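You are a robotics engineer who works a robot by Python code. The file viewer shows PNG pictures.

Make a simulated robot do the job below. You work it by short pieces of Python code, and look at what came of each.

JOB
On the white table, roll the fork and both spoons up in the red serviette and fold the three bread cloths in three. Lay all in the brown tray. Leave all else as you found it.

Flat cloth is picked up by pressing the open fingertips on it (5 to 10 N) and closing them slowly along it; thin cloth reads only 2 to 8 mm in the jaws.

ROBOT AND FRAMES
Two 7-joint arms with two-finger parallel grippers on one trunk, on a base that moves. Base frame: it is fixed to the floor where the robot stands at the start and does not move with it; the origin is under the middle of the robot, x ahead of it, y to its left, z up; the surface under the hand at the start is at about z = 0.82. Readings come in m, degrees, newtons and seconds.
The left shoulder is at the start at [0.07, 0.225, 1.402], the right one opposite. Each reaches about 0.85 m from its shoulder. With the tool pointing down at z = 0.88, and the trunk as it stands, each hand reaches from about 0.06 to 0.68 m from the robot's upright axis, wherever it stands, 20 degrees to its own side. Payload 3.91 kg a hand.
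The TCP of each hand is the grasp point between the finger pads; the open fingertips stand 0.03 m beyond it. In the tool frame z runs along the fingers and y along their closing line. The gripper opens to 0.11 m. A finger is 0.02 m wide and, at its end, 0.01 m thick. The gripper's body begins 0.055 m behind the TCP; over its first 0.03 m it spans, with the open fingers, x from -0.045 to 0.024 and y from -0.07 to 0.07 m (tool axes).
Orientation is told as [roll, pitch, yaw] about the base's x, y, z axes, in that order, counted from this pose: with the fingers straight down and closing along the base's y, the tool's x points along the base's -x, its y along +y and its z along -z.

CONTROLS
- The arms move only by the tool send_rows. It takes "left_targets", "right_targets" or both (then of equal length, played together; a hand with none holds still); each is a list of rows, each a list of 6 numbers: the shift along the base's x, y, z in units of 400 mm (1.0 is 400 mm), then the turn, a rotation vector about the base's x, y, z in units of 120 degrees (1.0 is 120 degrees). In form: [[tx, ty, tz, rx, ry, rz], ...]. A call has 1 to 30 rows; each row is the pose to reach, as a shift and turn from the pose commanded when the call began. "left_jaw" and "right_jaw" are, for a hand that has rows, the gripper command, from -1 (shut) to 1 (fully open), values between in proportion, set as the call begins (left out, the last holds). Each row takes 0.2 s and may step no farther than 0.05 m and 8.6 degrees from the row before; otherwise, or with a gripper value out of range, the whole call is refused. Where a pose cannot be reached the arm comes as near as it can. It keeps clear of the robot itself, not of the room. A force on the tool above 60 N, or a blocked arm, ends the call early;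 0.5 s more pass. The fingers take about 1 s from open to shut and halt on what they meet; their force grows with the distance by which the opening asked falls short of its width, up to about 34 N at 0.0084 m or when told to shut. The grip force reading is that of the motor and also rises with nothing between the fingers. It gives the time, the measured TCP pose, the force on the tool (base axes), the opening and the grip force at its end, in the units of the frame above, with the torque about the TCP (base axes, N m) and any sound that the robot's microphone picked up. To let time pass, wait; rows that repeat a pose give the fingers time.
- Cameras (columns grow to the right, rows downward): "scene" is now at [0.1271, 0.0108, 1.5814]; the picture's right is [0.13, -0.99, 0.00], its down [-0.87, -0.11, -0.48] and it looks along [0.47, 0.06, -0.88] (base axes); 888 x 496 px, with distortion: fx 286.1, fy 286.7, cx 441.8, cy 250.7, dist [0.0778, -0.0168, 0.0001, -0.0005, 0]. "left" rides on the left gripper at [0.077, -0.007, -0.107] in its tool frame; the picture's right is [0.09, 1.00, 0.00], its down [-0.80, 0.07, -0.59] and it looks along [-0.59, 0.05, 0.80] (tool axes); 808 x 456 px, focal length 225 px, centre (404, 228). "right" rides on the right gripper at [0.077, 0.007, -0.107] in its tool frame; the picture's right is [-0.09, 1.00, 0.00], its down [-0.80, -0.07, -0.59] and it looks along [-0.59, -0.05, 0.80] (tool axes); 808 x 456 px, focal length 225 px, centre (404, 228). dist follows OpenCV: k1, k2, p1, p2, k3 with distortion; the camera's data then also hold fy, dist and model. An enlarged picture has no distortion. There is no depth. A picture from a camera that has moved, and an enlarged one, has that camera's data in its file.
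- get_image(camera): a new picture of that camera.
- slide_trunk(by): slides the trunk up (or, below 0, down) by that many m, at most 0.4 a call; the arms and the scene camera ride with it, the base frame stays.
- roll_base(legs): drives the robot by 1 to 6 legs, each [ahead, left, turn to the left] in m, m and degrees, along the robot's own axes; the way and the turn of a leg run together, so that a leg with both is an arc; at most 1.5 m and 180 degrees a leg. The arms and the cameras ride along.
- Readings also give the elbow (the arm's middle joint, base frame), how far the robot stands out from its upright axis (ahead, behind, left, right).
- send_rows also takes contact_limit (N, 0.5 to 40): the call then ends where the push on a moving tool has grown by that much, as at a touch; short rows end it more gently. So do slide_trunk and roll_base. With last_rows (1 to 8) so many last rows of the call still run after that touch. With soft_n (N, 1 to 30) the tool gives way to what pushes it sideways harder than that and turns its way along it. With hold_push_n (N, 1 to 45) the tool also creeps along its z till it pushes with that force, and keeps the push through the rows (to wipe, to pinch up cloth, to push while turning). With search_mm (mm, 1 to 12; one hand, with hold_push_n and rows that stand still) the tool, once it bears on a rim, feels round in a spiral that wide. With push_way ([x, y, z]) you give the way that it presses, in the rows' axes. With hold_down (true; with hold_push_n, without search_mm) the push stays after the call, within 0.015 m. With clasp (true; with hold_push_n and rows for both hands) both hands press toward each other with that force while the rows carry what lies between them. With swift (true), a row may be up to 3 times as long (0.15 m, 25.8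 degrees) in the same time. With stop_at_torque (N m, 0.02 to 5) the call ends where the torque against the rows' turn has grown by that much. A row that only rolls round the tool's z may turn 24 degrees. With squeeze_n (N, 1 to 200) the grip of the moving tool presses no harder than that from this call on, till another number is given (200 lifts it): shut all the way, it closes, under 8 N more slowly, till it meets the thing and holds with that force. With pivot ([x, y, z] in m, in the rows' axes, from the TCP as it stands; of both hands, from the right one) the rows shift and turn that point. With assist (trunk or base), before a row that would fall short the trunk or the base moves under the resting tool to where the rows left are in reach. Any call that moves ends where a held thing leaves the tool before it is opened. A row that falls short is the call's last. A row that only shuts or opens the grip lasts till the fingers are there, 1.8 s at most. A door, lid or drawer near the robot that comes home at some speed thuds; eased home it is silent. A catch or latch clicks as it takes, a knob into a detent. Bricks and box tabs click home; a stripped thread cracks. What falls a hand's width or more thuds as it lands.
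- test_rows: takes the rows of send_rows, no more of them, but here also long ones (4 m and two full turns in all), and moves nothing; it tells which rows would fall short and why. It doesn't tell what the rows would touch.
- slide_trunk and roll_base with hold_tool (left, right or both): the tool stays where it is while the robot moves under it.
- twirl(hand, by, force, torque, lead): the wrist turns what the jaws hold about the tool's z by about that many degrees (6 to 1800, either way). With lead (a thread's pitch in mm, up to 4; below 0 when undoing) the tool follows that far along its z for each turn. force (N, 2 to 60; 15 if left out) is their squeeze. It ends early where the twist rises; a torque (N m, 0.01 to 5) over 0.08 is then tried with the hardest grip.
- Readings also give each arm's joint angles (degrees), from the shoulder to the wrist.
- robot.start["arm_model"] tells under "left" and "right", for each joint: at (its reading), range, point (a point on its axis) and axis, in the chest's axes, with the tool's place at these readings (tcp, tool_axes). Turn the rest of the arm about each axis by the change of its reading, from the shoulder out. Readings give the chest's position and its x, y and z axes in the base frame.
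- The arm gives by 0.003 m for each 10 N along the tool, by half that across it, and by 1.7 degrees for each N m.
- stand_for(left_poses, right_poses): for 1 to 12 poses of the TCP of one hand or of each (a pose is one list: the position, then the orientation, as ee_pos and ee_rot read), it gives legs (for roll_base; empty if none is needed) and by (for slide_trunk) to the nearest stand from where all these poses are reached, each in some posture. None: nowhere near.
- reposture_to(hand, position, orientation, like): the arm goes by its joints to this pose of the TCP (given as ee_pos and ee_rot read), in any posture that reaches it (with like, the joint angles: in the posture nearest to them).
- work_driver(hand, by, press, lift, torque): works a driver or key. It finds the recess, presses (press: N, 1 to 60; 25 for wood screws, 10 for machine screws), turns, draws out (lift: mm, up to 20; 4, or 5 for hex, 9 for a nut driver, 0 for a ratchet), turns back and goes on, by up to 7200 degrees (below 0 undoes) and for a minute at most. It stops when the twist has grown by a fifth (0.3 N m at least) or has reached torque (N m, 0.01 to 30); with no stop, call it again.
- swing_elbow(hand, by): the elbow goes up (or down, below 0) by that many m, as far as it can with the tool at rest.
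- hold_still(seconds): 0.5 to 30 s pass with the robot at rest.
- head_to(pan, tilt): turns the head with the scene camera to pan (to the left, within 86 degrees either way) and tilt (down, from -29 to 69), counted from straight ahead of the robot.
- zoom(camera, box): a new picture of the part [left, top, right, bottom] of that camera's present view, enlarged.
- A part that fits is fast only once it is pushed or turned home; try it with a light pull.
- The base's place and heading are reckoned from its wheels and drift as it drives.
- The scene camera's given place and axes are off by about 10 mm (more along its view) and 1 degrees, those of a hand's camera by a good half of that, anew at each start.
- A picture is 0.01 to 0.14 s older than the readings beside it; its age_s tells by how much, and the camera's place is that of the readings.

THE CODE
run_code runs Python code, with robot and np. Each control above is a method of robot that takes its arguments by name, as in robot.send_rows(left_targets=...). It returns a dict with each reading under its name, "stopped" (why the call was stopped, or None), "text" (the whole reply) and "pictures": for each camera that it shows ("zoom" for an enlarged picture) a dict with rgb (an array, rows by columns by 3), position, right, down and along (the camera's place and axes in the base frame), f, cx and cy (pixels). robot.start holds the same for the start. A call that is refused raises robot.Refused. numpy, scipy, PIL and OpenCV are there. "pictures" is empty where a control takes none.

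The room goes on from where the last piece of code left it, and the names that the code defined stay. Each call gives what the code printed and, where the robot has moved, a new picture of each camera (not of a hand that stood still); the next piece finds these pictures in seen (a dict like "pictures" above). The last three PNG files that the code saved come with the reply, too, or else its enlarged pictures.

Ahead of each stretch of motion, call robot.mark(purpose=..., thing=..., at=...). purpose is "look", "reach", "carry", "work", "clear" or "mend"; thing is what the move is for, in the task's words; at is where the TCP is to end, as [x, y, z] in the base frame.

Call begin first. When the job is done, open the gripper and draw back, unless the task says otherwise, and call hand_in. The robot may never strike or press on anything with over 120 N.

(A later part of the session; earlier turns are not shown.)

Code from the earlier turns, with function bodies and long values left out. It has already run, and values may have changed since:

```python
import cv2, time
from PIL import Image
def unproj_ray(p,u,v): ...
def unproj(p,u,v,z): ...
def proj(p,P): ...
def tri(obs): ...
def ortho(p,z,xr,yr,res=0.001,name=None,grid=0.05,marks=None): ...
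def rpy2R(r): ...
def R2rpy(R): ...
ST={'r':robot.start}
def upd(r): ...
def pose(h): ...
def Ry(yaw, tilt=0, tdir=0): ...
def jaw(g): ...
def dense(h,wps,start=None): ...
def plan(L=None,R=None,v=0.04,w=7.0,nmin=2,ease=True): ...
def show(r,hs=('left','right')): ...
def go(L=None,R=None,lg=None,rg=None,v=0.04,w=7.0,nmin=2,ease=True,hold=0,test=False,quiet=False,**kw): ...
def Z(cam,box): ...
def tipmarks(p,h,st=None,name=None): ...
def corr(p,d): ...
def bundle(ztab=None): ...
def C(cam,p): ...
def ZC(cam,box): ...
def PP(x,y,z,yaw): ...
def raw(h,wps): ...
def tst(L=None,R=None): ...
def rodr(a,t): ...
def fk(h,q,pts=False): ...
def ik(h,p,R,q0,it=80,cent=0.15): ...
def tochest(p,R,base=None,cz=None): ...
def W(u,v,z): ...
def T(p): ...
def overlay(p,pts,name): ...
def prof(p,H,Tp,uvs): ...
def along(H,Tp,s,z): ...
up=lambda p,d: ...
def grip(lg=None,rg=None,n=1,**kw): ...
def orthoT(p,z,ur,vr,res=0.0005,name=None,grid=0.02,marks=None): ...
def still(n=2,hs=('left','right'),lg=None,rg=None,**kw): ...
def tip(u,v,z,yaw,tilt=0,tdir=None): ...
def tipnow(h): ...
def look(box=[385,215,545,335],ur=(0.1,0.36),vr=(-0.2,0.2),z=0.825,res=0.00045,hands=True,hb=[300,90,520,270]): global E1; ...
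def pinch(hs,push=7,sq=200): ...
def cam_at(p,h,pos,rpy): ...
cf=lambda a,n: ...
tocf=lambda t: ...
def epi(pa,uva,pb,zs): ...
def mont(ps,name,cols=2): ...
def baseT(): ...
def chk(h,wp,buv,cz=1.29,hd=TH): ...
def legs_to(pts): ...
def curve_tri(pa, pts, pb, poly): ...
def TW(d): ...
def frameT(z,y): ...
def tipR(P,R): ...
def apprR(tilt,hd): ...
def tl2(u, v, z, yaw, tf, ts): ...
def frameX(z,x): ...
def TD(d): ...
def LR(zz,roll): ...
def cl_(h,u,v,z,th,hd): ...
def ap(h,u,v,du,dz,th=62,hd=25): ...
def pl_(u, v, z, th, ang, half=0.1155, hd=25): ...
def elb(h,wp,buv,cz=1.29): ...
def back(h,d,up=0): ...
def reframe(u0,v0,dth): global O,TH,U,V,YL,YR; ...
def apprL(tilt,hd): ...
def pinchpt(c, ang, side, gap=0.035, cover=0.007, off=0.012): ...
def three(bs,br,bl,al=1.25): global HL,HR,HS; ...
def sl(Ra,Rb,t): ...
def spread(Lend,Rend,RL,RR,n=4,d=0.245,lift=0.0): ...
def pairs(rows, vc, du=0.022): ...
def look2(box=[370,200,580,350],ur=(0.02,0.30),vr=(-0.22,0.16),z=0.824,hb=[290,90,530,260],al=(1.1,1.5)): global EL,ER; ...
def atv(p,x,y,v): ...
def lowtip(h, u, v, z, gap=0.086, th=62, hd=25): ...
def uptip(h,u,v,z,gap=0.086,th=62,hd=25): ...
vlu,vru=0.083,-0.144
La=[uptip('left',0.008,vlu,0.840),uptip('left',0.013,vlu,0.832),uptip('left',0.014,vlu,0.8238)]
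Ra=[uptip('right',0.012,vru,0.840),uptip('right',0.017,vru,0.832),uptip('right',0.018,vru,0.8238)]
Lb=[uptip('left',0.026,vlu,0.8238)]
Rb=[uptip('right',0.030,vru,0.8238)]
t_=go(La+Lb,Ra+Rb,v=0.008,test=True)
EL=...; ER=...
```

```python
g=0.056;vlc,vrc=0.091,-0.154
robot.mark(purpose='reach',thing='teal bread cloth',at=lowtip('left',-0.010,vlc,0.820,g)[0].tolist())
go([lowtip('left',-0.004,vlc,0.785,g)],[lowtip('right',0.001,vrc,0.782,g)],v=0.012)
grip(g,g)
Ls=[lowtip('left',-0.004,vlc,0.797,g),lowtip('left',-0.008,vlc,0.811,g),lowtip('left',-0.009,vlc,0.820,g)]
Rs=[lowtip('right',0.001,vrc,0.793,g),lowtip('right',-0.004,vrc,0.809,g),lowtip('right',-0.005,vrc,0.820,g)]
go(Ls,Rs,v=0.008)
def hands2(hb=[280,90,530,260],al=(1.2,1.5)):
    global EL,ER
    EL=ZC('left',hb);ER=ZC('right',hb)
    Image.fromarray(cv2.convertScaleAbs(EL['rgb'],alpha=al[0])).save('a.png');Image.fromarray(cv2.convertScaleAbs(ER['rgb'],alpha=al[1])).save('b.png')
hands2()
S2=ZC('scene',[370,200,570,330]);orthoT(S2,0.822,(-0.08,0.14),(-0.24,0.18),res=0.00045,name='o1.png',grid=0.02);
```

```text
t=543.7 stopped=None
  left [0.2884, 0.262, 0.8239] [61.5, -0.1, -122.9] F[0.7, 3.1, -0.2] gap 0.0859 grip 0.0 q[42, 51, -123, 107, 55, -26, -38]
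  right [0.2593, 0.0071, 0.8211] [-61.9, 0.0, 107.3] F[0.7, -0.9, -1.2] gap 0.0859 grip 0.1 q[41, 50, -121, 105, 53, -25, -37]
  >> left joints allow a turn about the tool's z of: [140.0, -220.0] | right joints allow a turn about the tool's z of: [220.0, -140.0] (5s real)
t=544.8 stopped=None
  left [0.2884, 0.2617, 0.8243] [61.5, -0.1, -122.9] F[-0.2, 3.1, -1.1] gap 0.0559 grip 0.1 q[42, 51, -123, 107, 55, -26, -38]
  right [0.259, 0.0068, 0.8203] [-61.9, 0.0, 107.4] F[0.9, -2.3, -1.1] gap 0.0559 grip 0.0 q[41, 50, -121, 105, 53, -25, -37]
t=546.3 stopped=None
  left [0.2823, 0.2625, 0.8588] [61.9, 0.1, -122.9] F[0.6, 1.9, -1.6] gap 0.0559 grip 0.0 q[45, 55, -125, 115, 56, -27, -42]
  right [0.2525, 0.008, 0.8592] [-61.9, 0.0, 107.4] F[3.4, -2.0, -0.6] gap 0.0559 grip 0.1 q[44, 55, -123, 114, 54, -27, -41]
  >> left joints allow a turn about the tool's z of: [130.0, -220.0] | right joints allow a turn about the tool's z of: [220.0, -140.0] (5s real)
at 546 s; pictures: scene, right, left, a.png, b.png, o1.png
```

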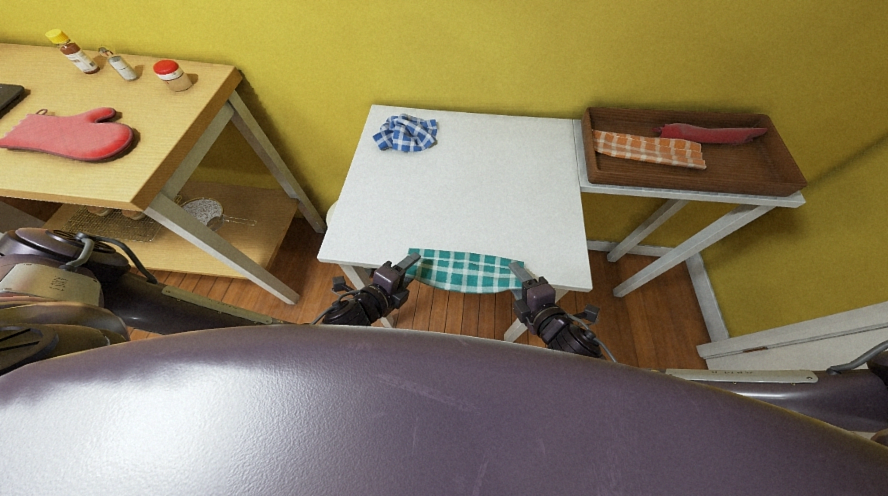

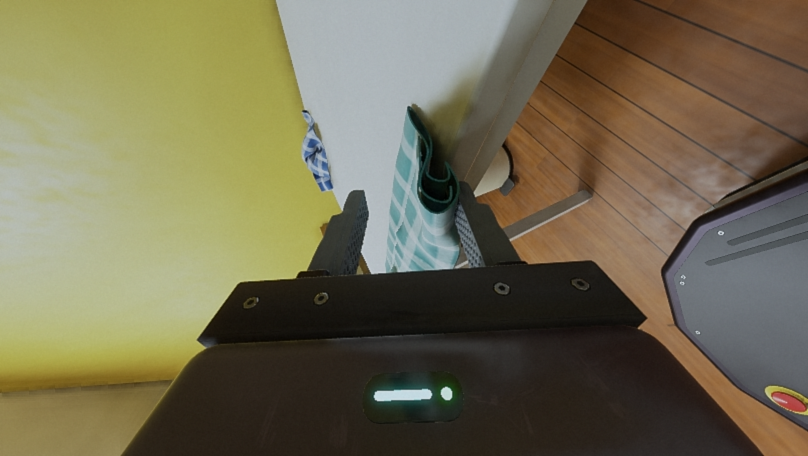

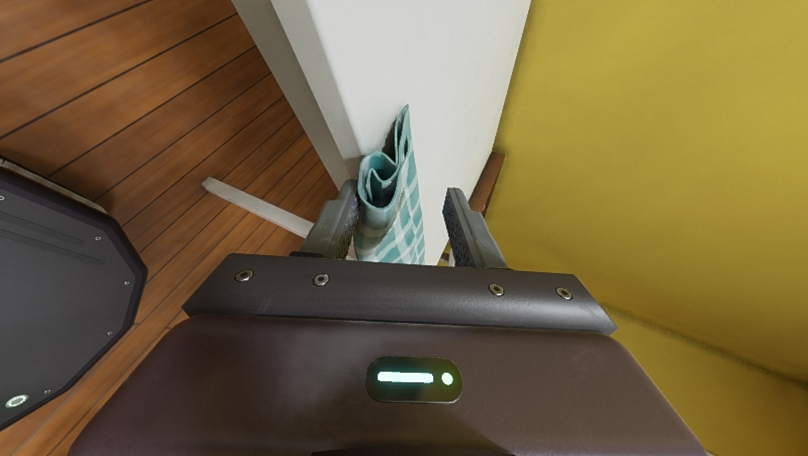

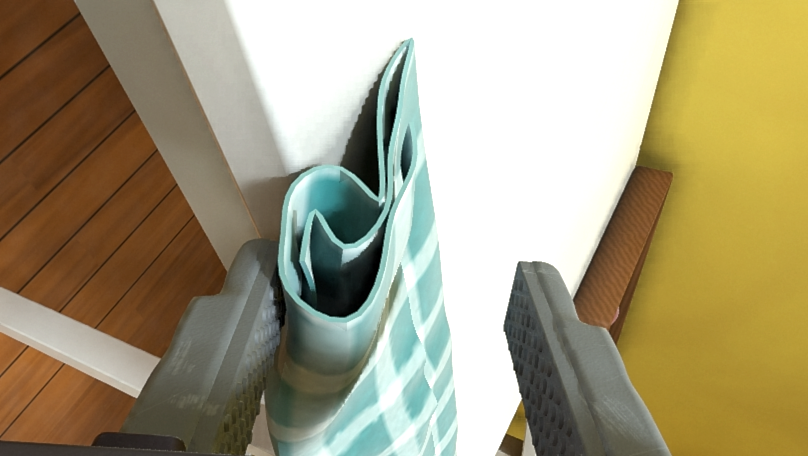

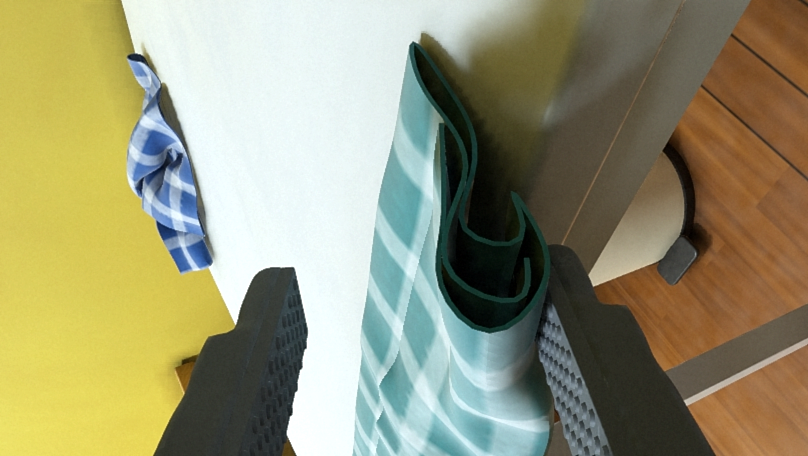

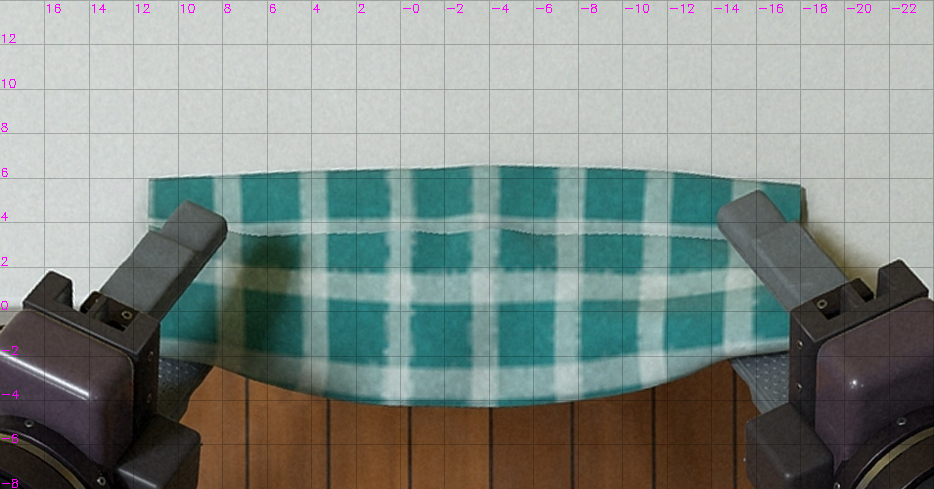

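```python
robot.mark(purpose='mend',thing='teal bread cloth',at=uptip('left',0.015,0.083,0.8233,0.09)[0].tolist())
go([lowtip('left',-0.030,vlc+0.002,0.817,g)],[lowtip('right',-0.027,vrc-0.002,0.817,g)],v=0.008)
g=0.09
La=[uptip('left',0.002,0.083,0.858,g),uptip('left',0.010,0.083,0.838,g),uptip('left',0.014,0.083,0.8233,g)]
Ra=[uptip('right',0.005,-0.146,0.858,g),uptip('right',0.014,-0.146,0.838,g),uptip('right',0.018,-0.146,0.8233,g)]
go(La,Ra,lg=g,rg=g,v=0.01)
hands2()
S2=ZC('scene',[370,200,570,330]);orthoT(S2,0.822,(-0.08,0.14),(-0.24,0.18),res=0.00045,name='o1.png',grid=0.02);
```

```text
t=547.7 stopped=None
  left [0.2626, 0.2678, 0.8558] [62.3, 0.0, -122.5] F[1.8, 1.5, -0.5] gap 0.0559 grip 0.0 q[39, 56, -122, 115, 59, -25, -46]
  right [0.2305, 0.0085, 0.856] [-61.9, 0.0, 107.4] F[4.3, -4.0, -0.1] gap 0.0559 grip 0.0 q[42, 55, -124, 115, 58, -26, -44]
  >> left joints allow a turn about the tool's z of: [130.0, -220.0] | right joints allow a turn about the tool's z of: [220.0, -130.0] (4s real)
t=549.8 stopped=None
  left [0.2752, 0.2693, 0.7977] [62.4, -0.1, -122.5] F[0.4, 1.0, 1.6] gap 0.0901 grip 0.9 q[35, 50, -120, 101, 57, -22, -38]
  right [0.2438, 0.0028, 0.7981] [-62.4, 0.0, 106.8] F[0.8, -1.8, 2.1] gap 0.0901 grip 0.4 q[37, 49, -121, 101, 57, -23, -37]
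  >> left joints allow a turn about the tool's z of: [140.0, -220.0] | right joints allow a turn about the tool's z of: [220.0, -140.0] (8s real)
at 550 s; pictures: scene, right, left, a.png, b.png, o1.png
```

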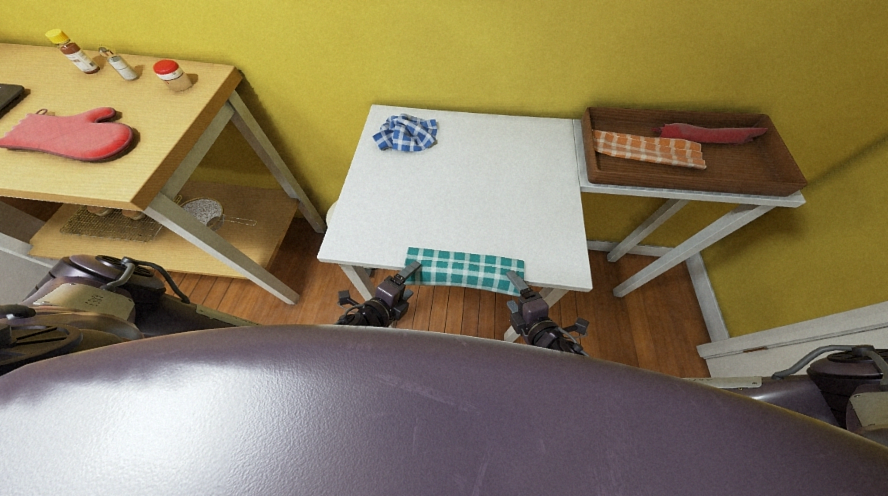

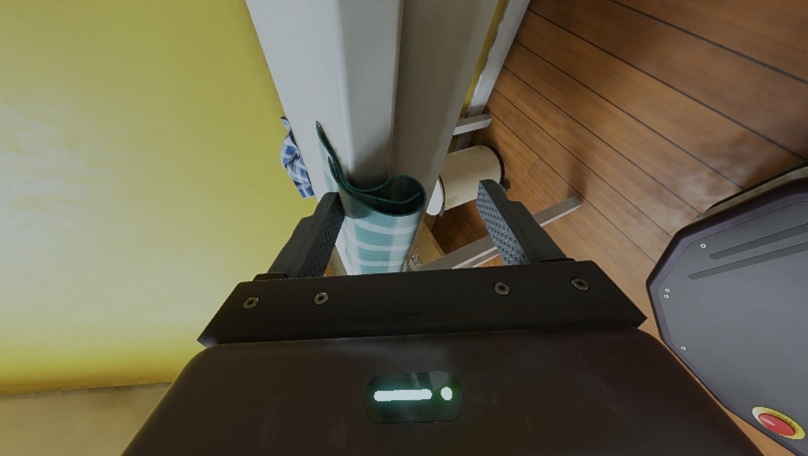

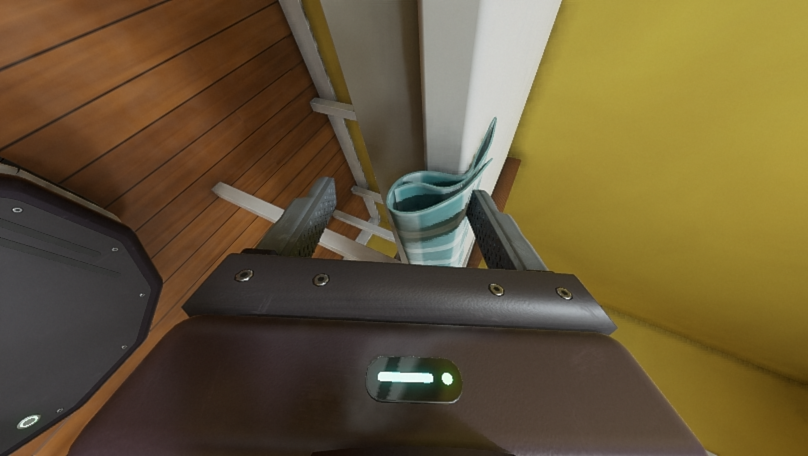

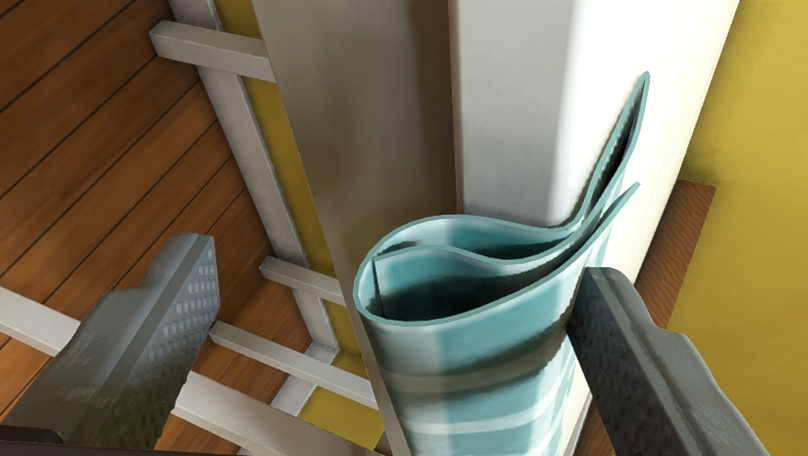

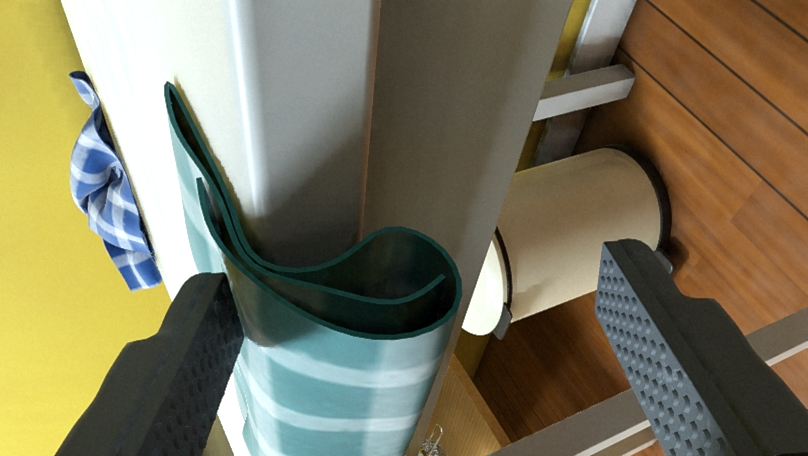

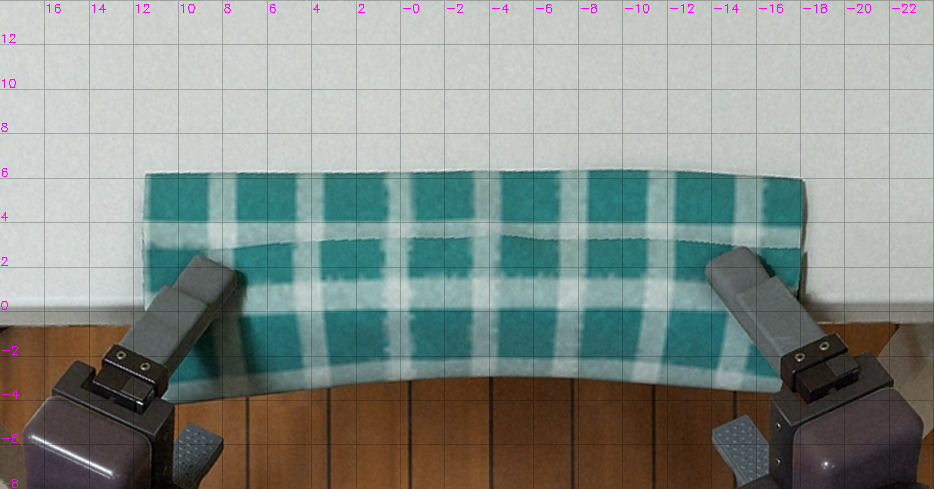

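```python
La=[uptip('left',0.015,0.083,0.8255,g),uptip('left',0.027,0.083,0.8255,g)]
Ra=[uptip('right',0.019,-0.146,0.8255,g),uptip('right',0.031,-0.146,0.8255,g)]
robot.mark(purpose='mend',thing='teal bread cloth',at=La[-1][0].tolist())
go(La,Ra,v=0.004)
hands2()
S2=ZC('scene',[370,200,570,330]);orthoT(S2,0.822,(-0.08,0.14),(-0.24,0.18),res=0.00045,name='o1.png',grid=0.02);
def tips2(h):
    p,R=pose(h);g_=ST['r'][h+'_finger_gap'];y=R[:,1]*np.sign(R[2,1]);t0=p+0.03*R[:,2];return T(t0+y*g_/2).round(4),T(t0-y*g_/2).round(4)
print(tips2('left'),tips2('right'))
```

```text
t=551.8 stopped=None
  left [0.2888, 0.2682, 0.7996] [61.7, 0.1, -122.5] F[0.1, 0.2, -1.9] gap 0.0897 grip 0.1 q[36, 50, -118, 102, 54, -23, -37]
  right [0.2563, 0.0009, 0.799] [-61.9, -0.1, 107.4] F[1.9, -3.3, 0.5] gap 0.0897 grip 0.0 q[40, 49, -122, 100, 54, -23, -35]
  >> left joints allow a turn about the tool's z of: [140.0, -220.0] | right joints allow a turn about the tool's z of: [220.0, -140.0] (5s real)
(array([0.0275, 0.0832, 0.8249]), array([-0.0111,  0.1012,  0.7459])) (array([ 0.0307, -0.1459,  0.8244]), array([-0.0076, -0.1636,  0.7453]))
at 552 s; pictures: scene, right, left, a.png, b.png, o1.png
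```

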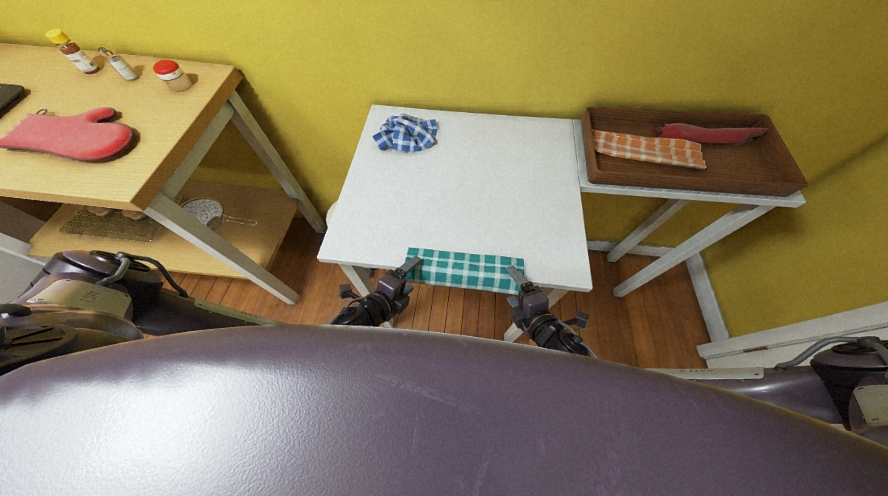

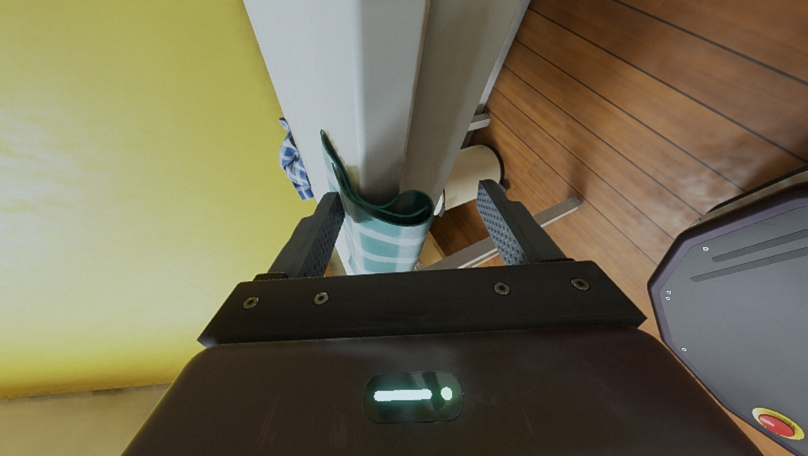

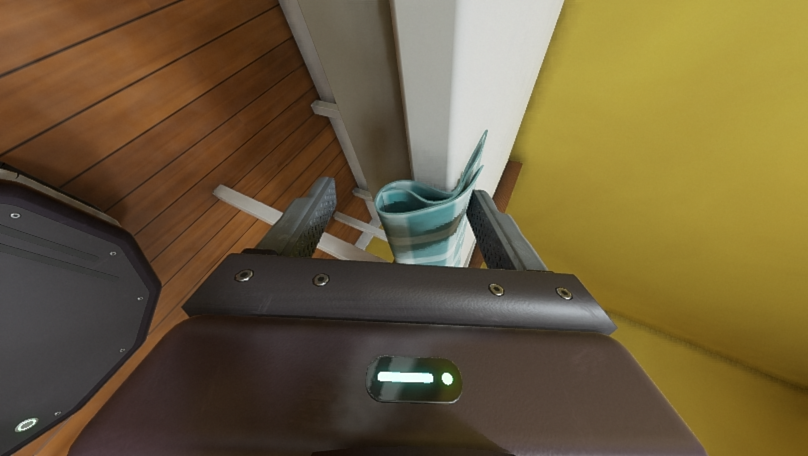

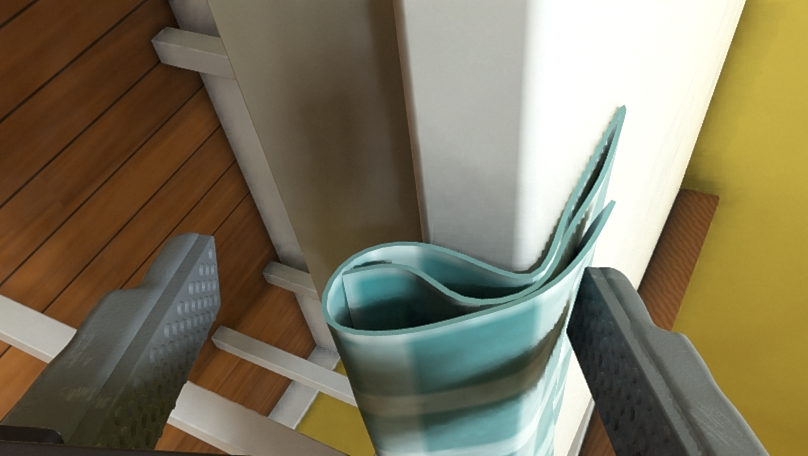

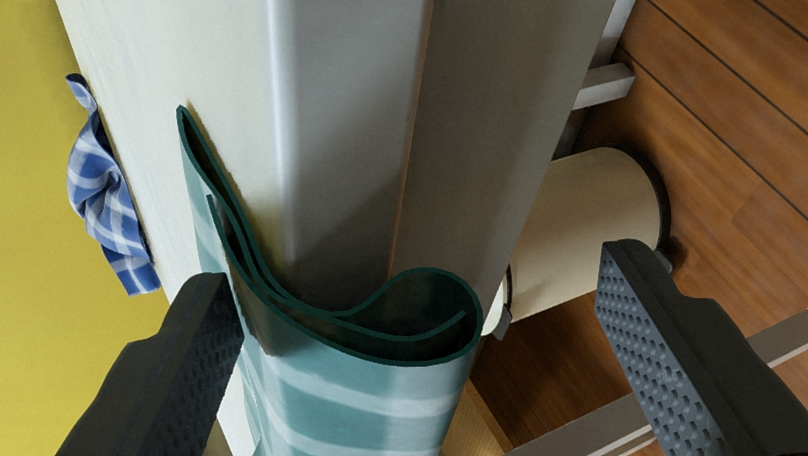

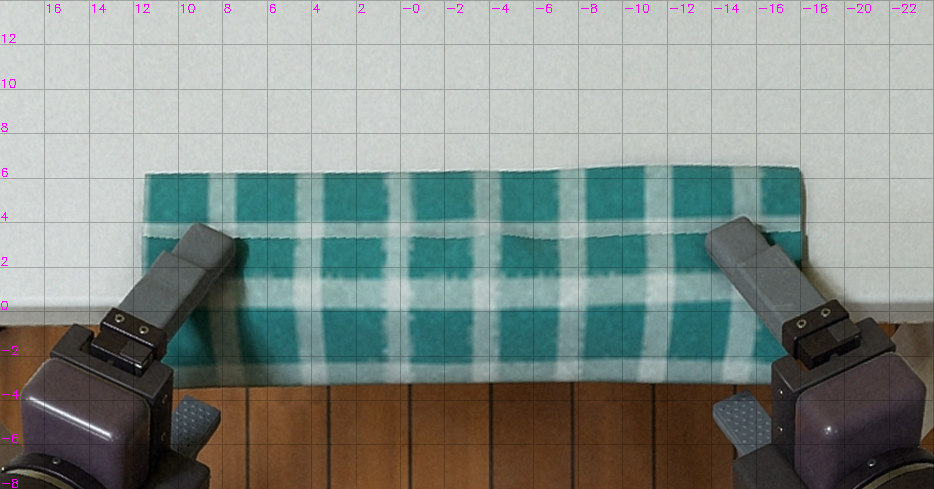

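```python
La=[uptip('left',0.0275,0.083,0.8225,g,th=60),uptip('left',0.050,0.083,0.8225,g,th=51)]
Ra=[uptip('right',0.031,-0.146,0.8225,g,th=60),uptip('right',0.054,-0.146,0.8225,g,th=51)]
robot.mark(purpose='mend',thing='teal bread cloth',at=La[-1][0].tolist())
go(La,Ra,v=0.005,w=2)
hands2()
S2=ZC('scene',[370,200,570,330]);orthoT(S2,0.822,(-0.08,0.14),(-0.24,0.18),res=0.00045,name='o1.png',grid=0.02);
print(tips2('left'),tips2('right'))
```

```text
t=553.9 stopped=None
  left [0.3071, 0.2671, 0.807] [51.3, 0.0, -123.0] F[0.3, 1.2, 0.2] gap 0.0901 grip 0.7 q[45, 54, -117, 108, 34, -32, -29]
  right [0.2751, -0.0035, 0.8073] [-51.2, 0.0, 107.4] F[-0.6, -1.0, 3.0] gap 0.0901 grip 0.6 q[48, 53, -118, 107, 33, -32, -27]
  >> left joints allow a turn about the tool's z of: [160.0, -270.0] | right joints allow a turn about the tool's z of: [270.0, -160.0] (8s real)
(array([0.0491, 0.0825, 0.8234]), array([-0.0018,  0.1067,  0.7531])) (array([ 0.0536, -0.146 ,  0.8236]), array([ 0.0024, -0.1699,  0.7534]))
at 554 s; pictures: scene, right, left, a.png, b.png, o1.png
```

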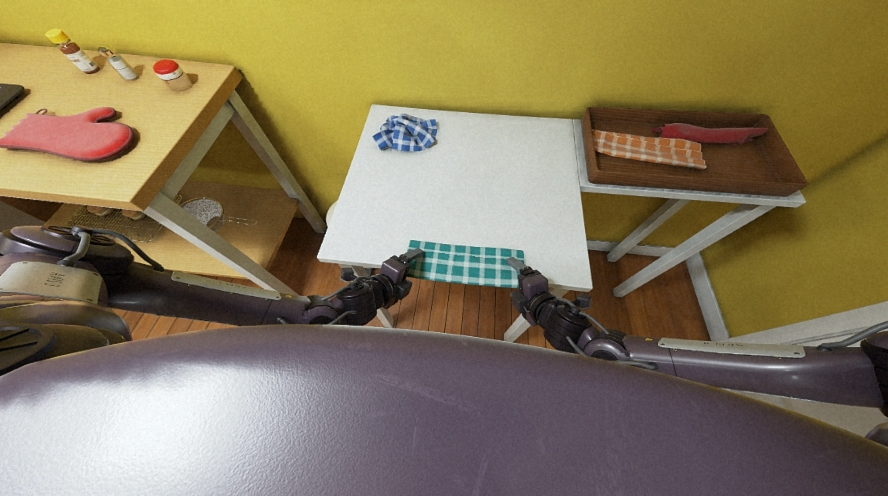

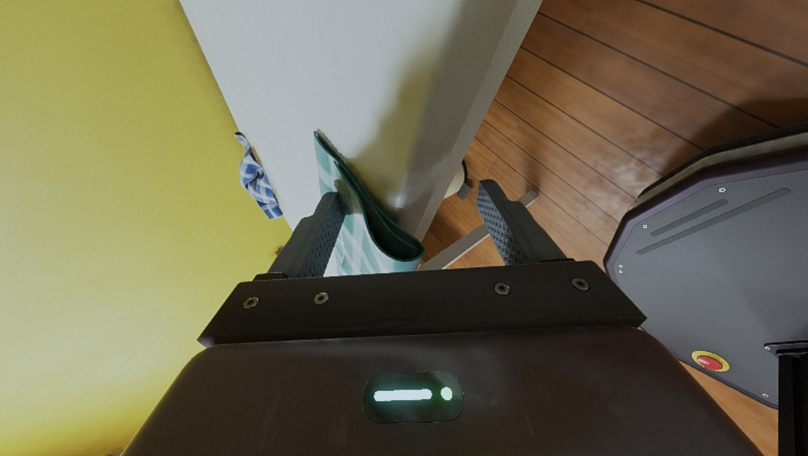

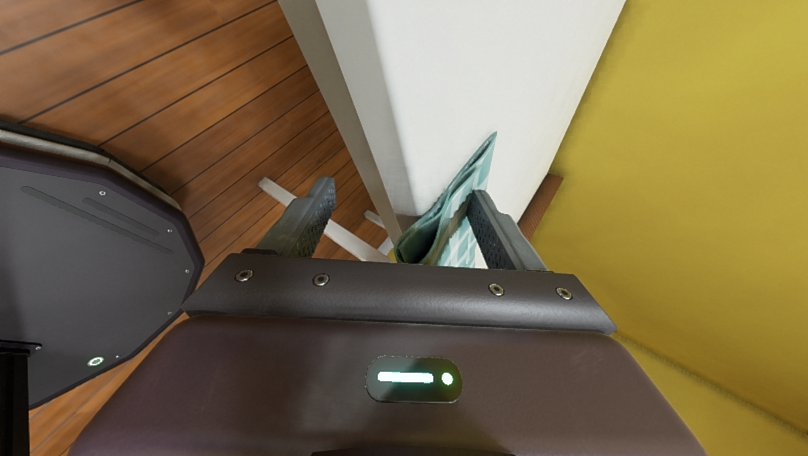

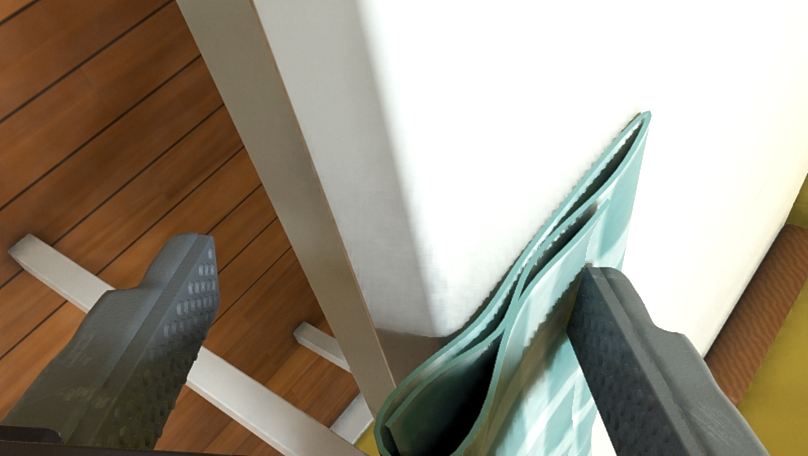

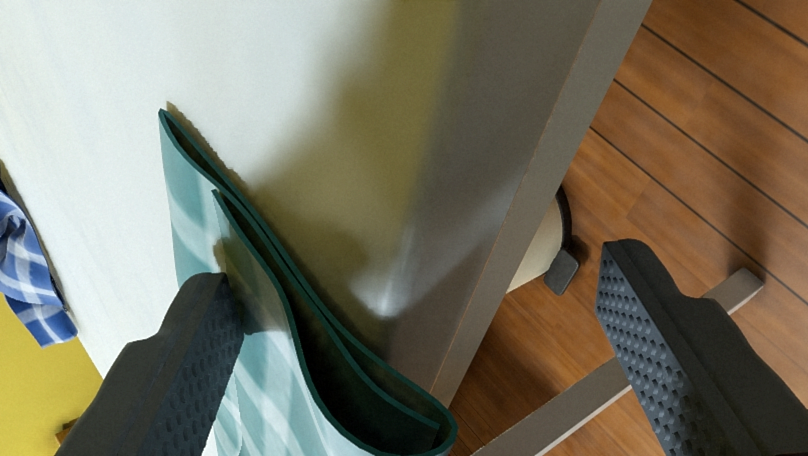

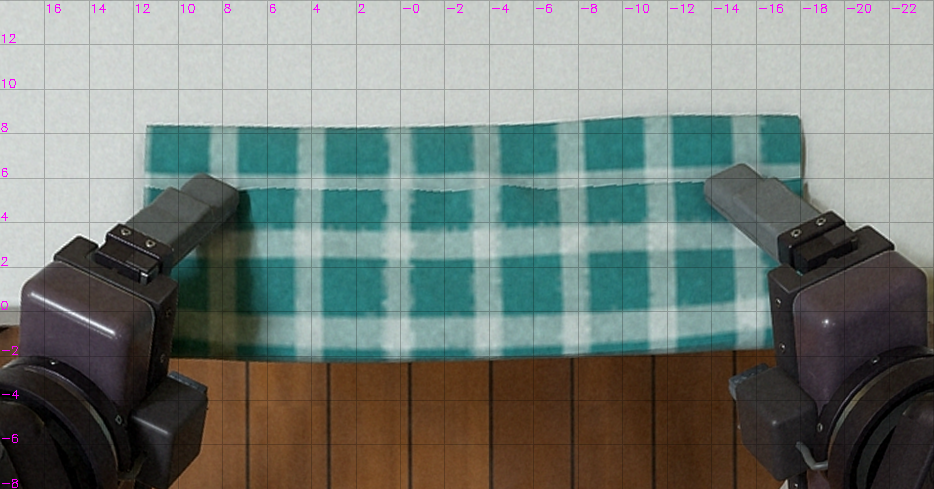

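```python
La=[uptip('left',0.045,0.083,0.836,g,th=54),cl_('left',0.004,0.087,0.816,60,25),cl_('left',-0.001,0.087,0.826,62,25)]
Ra=[uptip('right',0.049,-0.146,0.836,g,th=54),cl_('right',0.009,-0.150,0.816,60,25),cl_('right',0.004,-0.150,0.826,62,25)]
robot.mark(purpose='reach',thing='teal bread cloth',at=La[-1][0].tolist())
go(La,Ra,v=0.015,w=4)
print(tips2('left'),tips2('right'))
grip(0,0,squeeze_n=200)
print(tips2('left'),tips2('right'))
hands2()
S2=ZC('scene',[370,200,570,330]);orthoT(S2,0.822,(-0.08,0.14),(-0.24,0.18),res=0.00045,name='o1.png',grid=0.02);
```

```text
t=555.3 stopped=None
  left [0.2791, 0.265, 0.839] [61.5, -0.2, -122.6] F[2.1, 0.6, 0.7] gap 0.0897 grip 0.2 q[39, 54, -120, 111, 54, -25, -41]
  right [0.2495, 0.0062, 0.8395] [-61.7, 0.2, 107.5] F[3.6, -2.0, -0.5] gap 0.0897 grip 0.1 q[43, 53, -123, 110, 54, -26, -40]
  >> left joints allow a turn about the tool's z of: [140.0, -220.0] | right joints allow a turn about the tool's z of: [220.0, -140.0] (3s real)
(array([0.0184, 0.0787, 0.8641]), array([-0.0206,  0.0965,  0.7853])) (array([ 0.0233, -0.1413,  0.8648]), array([-0.0151, -0.1596,  0.7858]))
t=556.9 stopped=None
  left [0.2804, 0.2641, 0.8413] [62.2, -0.1, -122.6] F[0.6, 1.6, 2.9] gap 0.0034 grip 33.8 q[39, 54, -120, 111, 55, -25, -42]
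  right [0.2506, 0.0063, 0.8409] [-61.7, 0.0, 107.5] F[2.5, -2.9, 3.3] gap 0.0034 grip 33.7 q[43, 53, -122, 110, 54, -26, -40]
(array([0.0012, 0.0865, 0.8288]), array([-0.0002,  0.0872,  0.8258])) (array([ 0.0059, -0.1498,  0.8282]), array([ 0.0044, -0.1505,  0.8252]))
at 557 s; pictures: scene, right, left, a.png, b.png, o1.png
```

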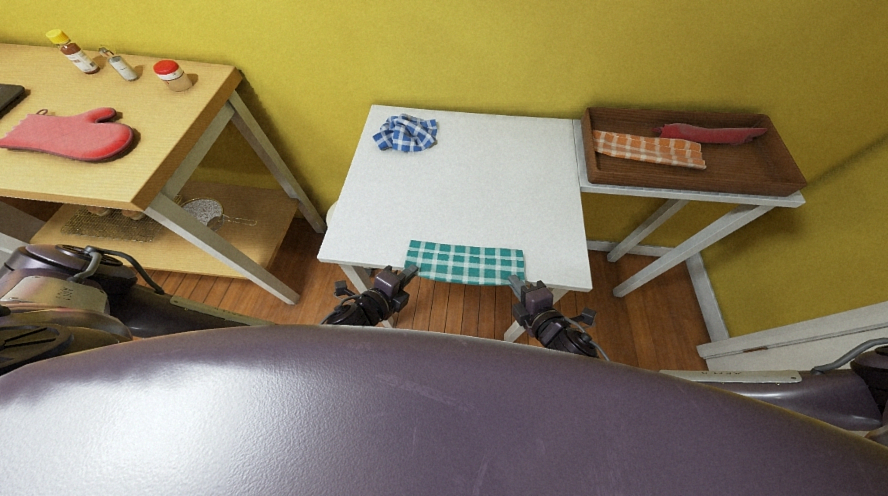

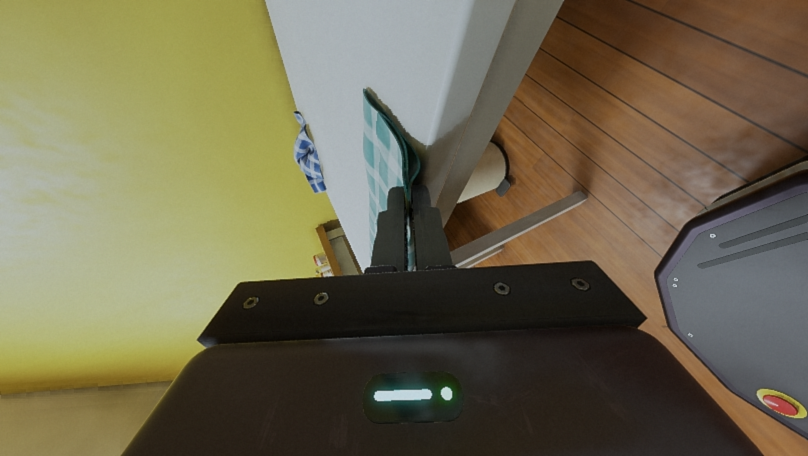

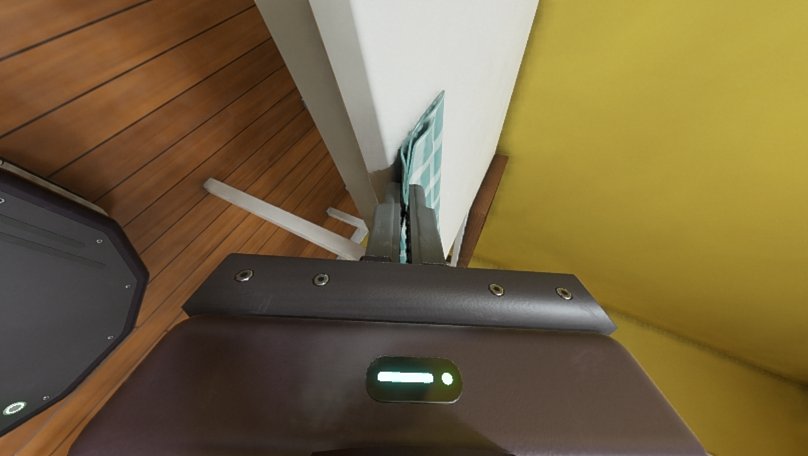

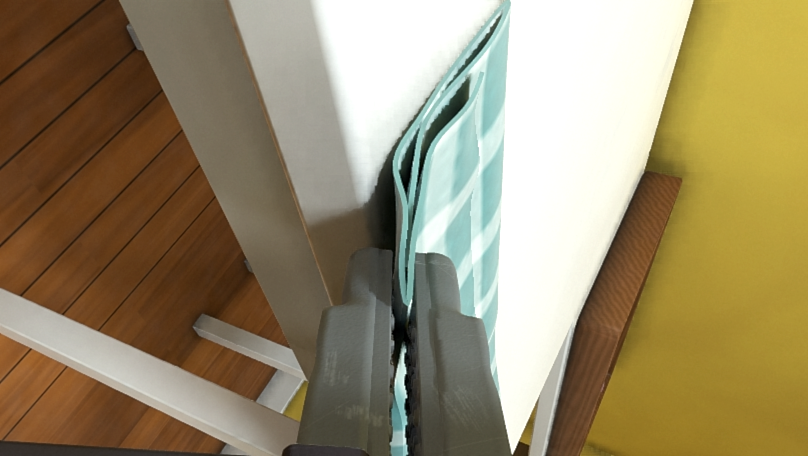

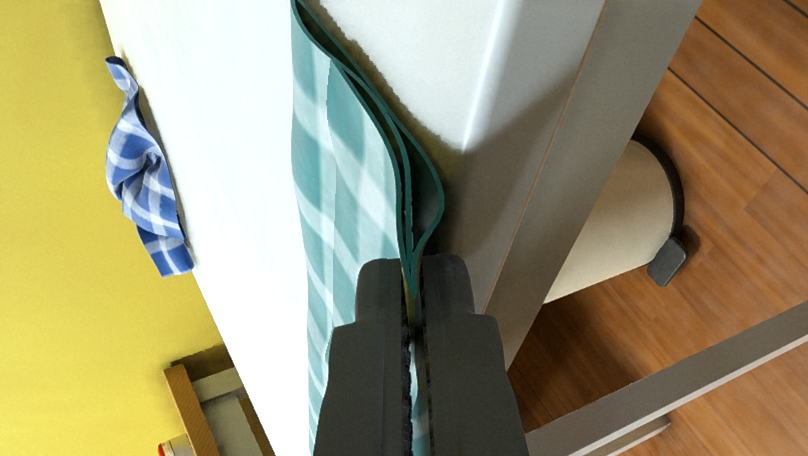

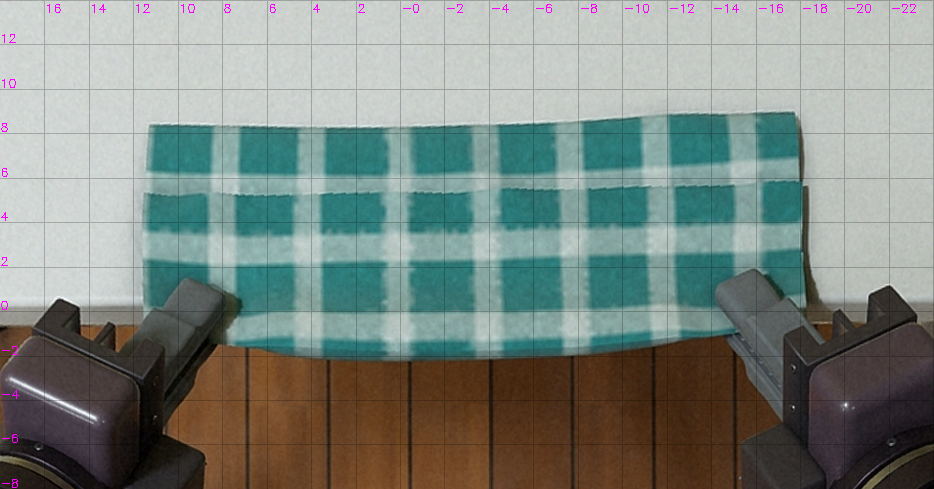

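```python
hw=0.1175;vc=-0.032
P=[pl_(0.002,vc,0.85,62,0,hw),pl_(0.025,vc,0.93,61,0,hw),pl_(0.125,vc,1.0,58,0,hw)]
t_=go([p[0] for p in P],[p[1] for p in P],v=0.03,test=True)
if 'every row' in t_['text']:
    robot.mark(purpose='carry',thing='teal bread cloth',at=P[-1][0][0].tolist())
    r=go([p[0] for p in P],[p[1] for p in P],v=0.03)
    print(r['stands out'],T(r['right_elbow']),T(r['left_elbow']))
    hands2([280,40,530,240])
    S=C('scene',robot.get_image(camera='scene')['pictures']['scene'])
    orthoT(S,0.868,(0.25,0.68),(-0.95,-0.28),res=0.0007,name='o1.png');
```

```text
9 rows: every row is in reach
t=559.2 stopped=None
  left [0.4036, 0.2453, 1.0139] [57.6, 0.1, -122.6] F[0.9, 1.0, -2.7] gap 0.0034 grip 33.4 q[70, 68, -102, 127, -2, -38, -7]
  right [0.3697, -0.0084, 1.0149] [-57.9, 0.1, 107.3] F[2.0, -3.3, 0.6] gap 0.0034 grip 33.4 q[71, 67, -104, 127, -2, -38, -7]
  >> left joints allow a turn about the tool's z of: [180.0, -190.0] | right joints allow a turn about the tool's z of: [190.0, -180.0] (9s real)
[0.54, 0.26, 0.56, 0.56] [-0.2055 -0.5258  1.246 ] [-0.204   0.4622  1.244 ]
at 560 s; pictures: scene, right, left, a.png, b.png, o1.png
```

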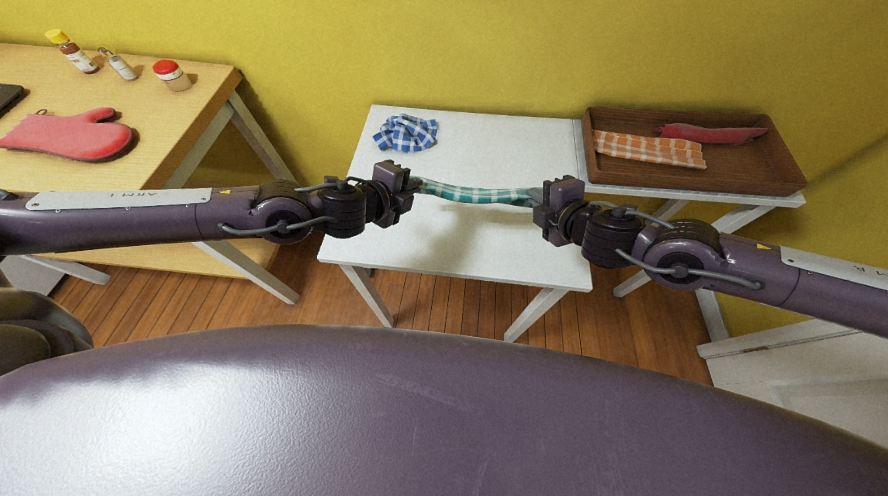

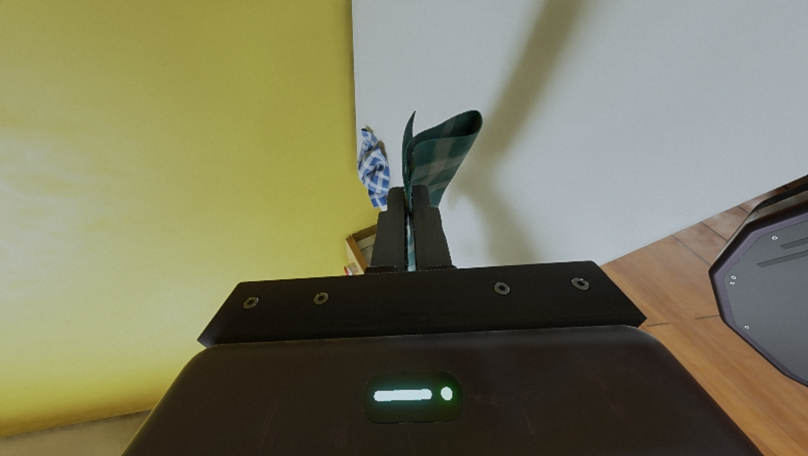

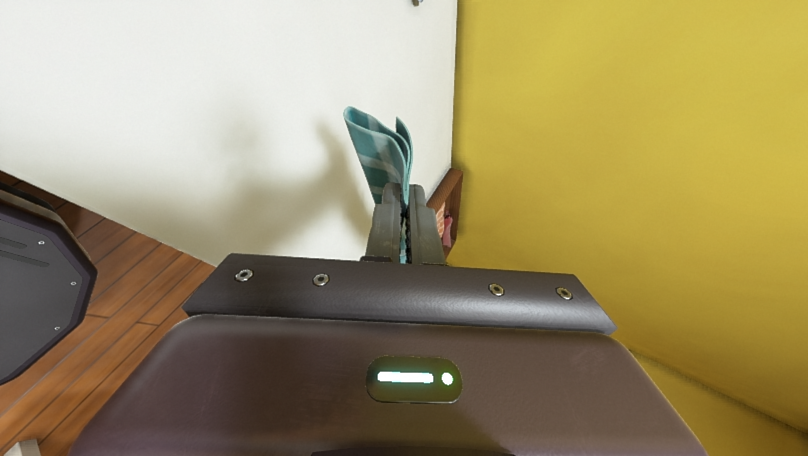

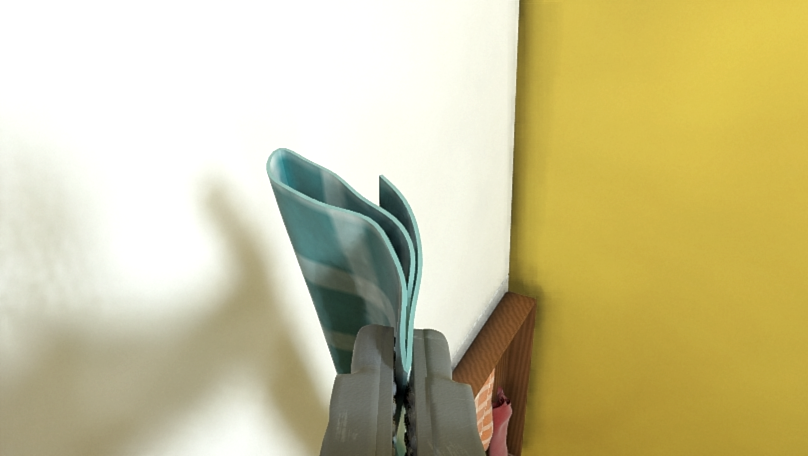

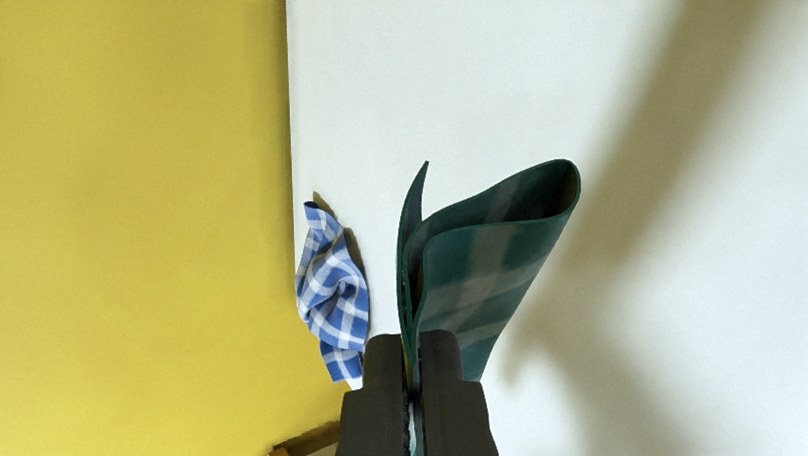

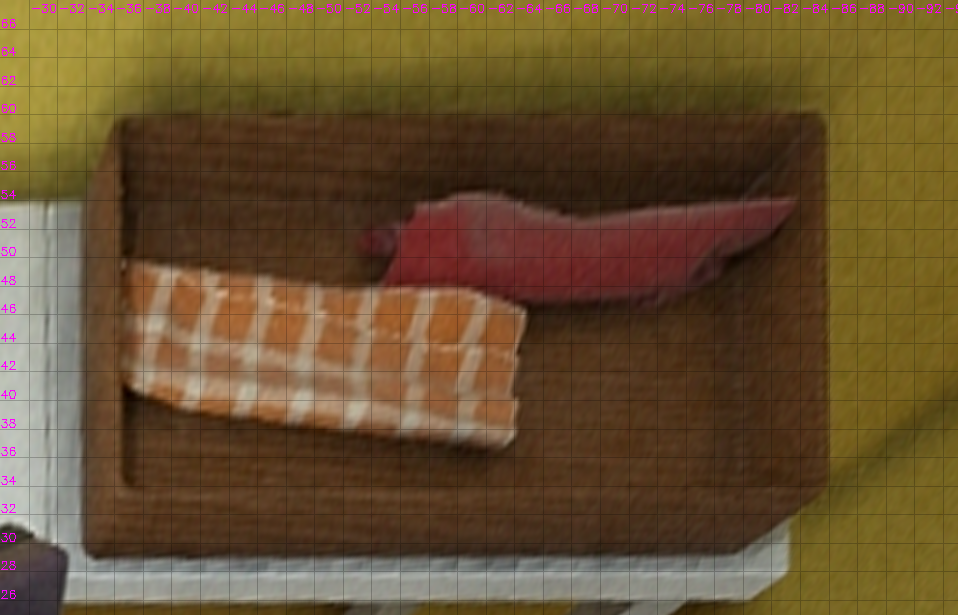

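```python
robot.mark(purpose='carry',thing='teal bread cloth',at=W(0.39,-0.58,0.87).tolist())
r=upd(robot.roll_base(legs=legs_to([(-0.25,-0.555)])));show(r);print(baseT(),tipnow('left'),tipnow('right'))
E1=ZC('scene',[370,110,610,260]);Image.fromarray(E1['rgb']).save('a.png')
orthoT(E1,0.868,(0.28,0.66),(-0.92,-0.30),res=0.0007,name='o1.png');orthoT(E1,0.83,(0.28,0.66),(-0.92,-0.30),res=0.0007,name='o2.png');
```

```text
t=563.4 stopped=None
  left [0.4882, -0.2871, 1.0138] [57.6, 0.1, -122.0] F[-0.5, 1.4, -0.4] gap 0.0034 grip 34.2 q[70, 68, -102, 127, -2, -38, -7]
  right [0.4565, -0.5417, 1.0145] [-57.9, 0.1, 107.9] F[1.2, -2.4, 1.2] gap 0.0034 grip 34.0 q[71, 67, -104, 127, -2, -38, -7]
(array([-0.247 , -0.5544]), -7.7) [ 0.2788 -0.431   0.9977] [ 0.2812 -0.6662  0.9986]
at 564 s; pictures: scene, right, left, a.png, o1.png, o2.png
```

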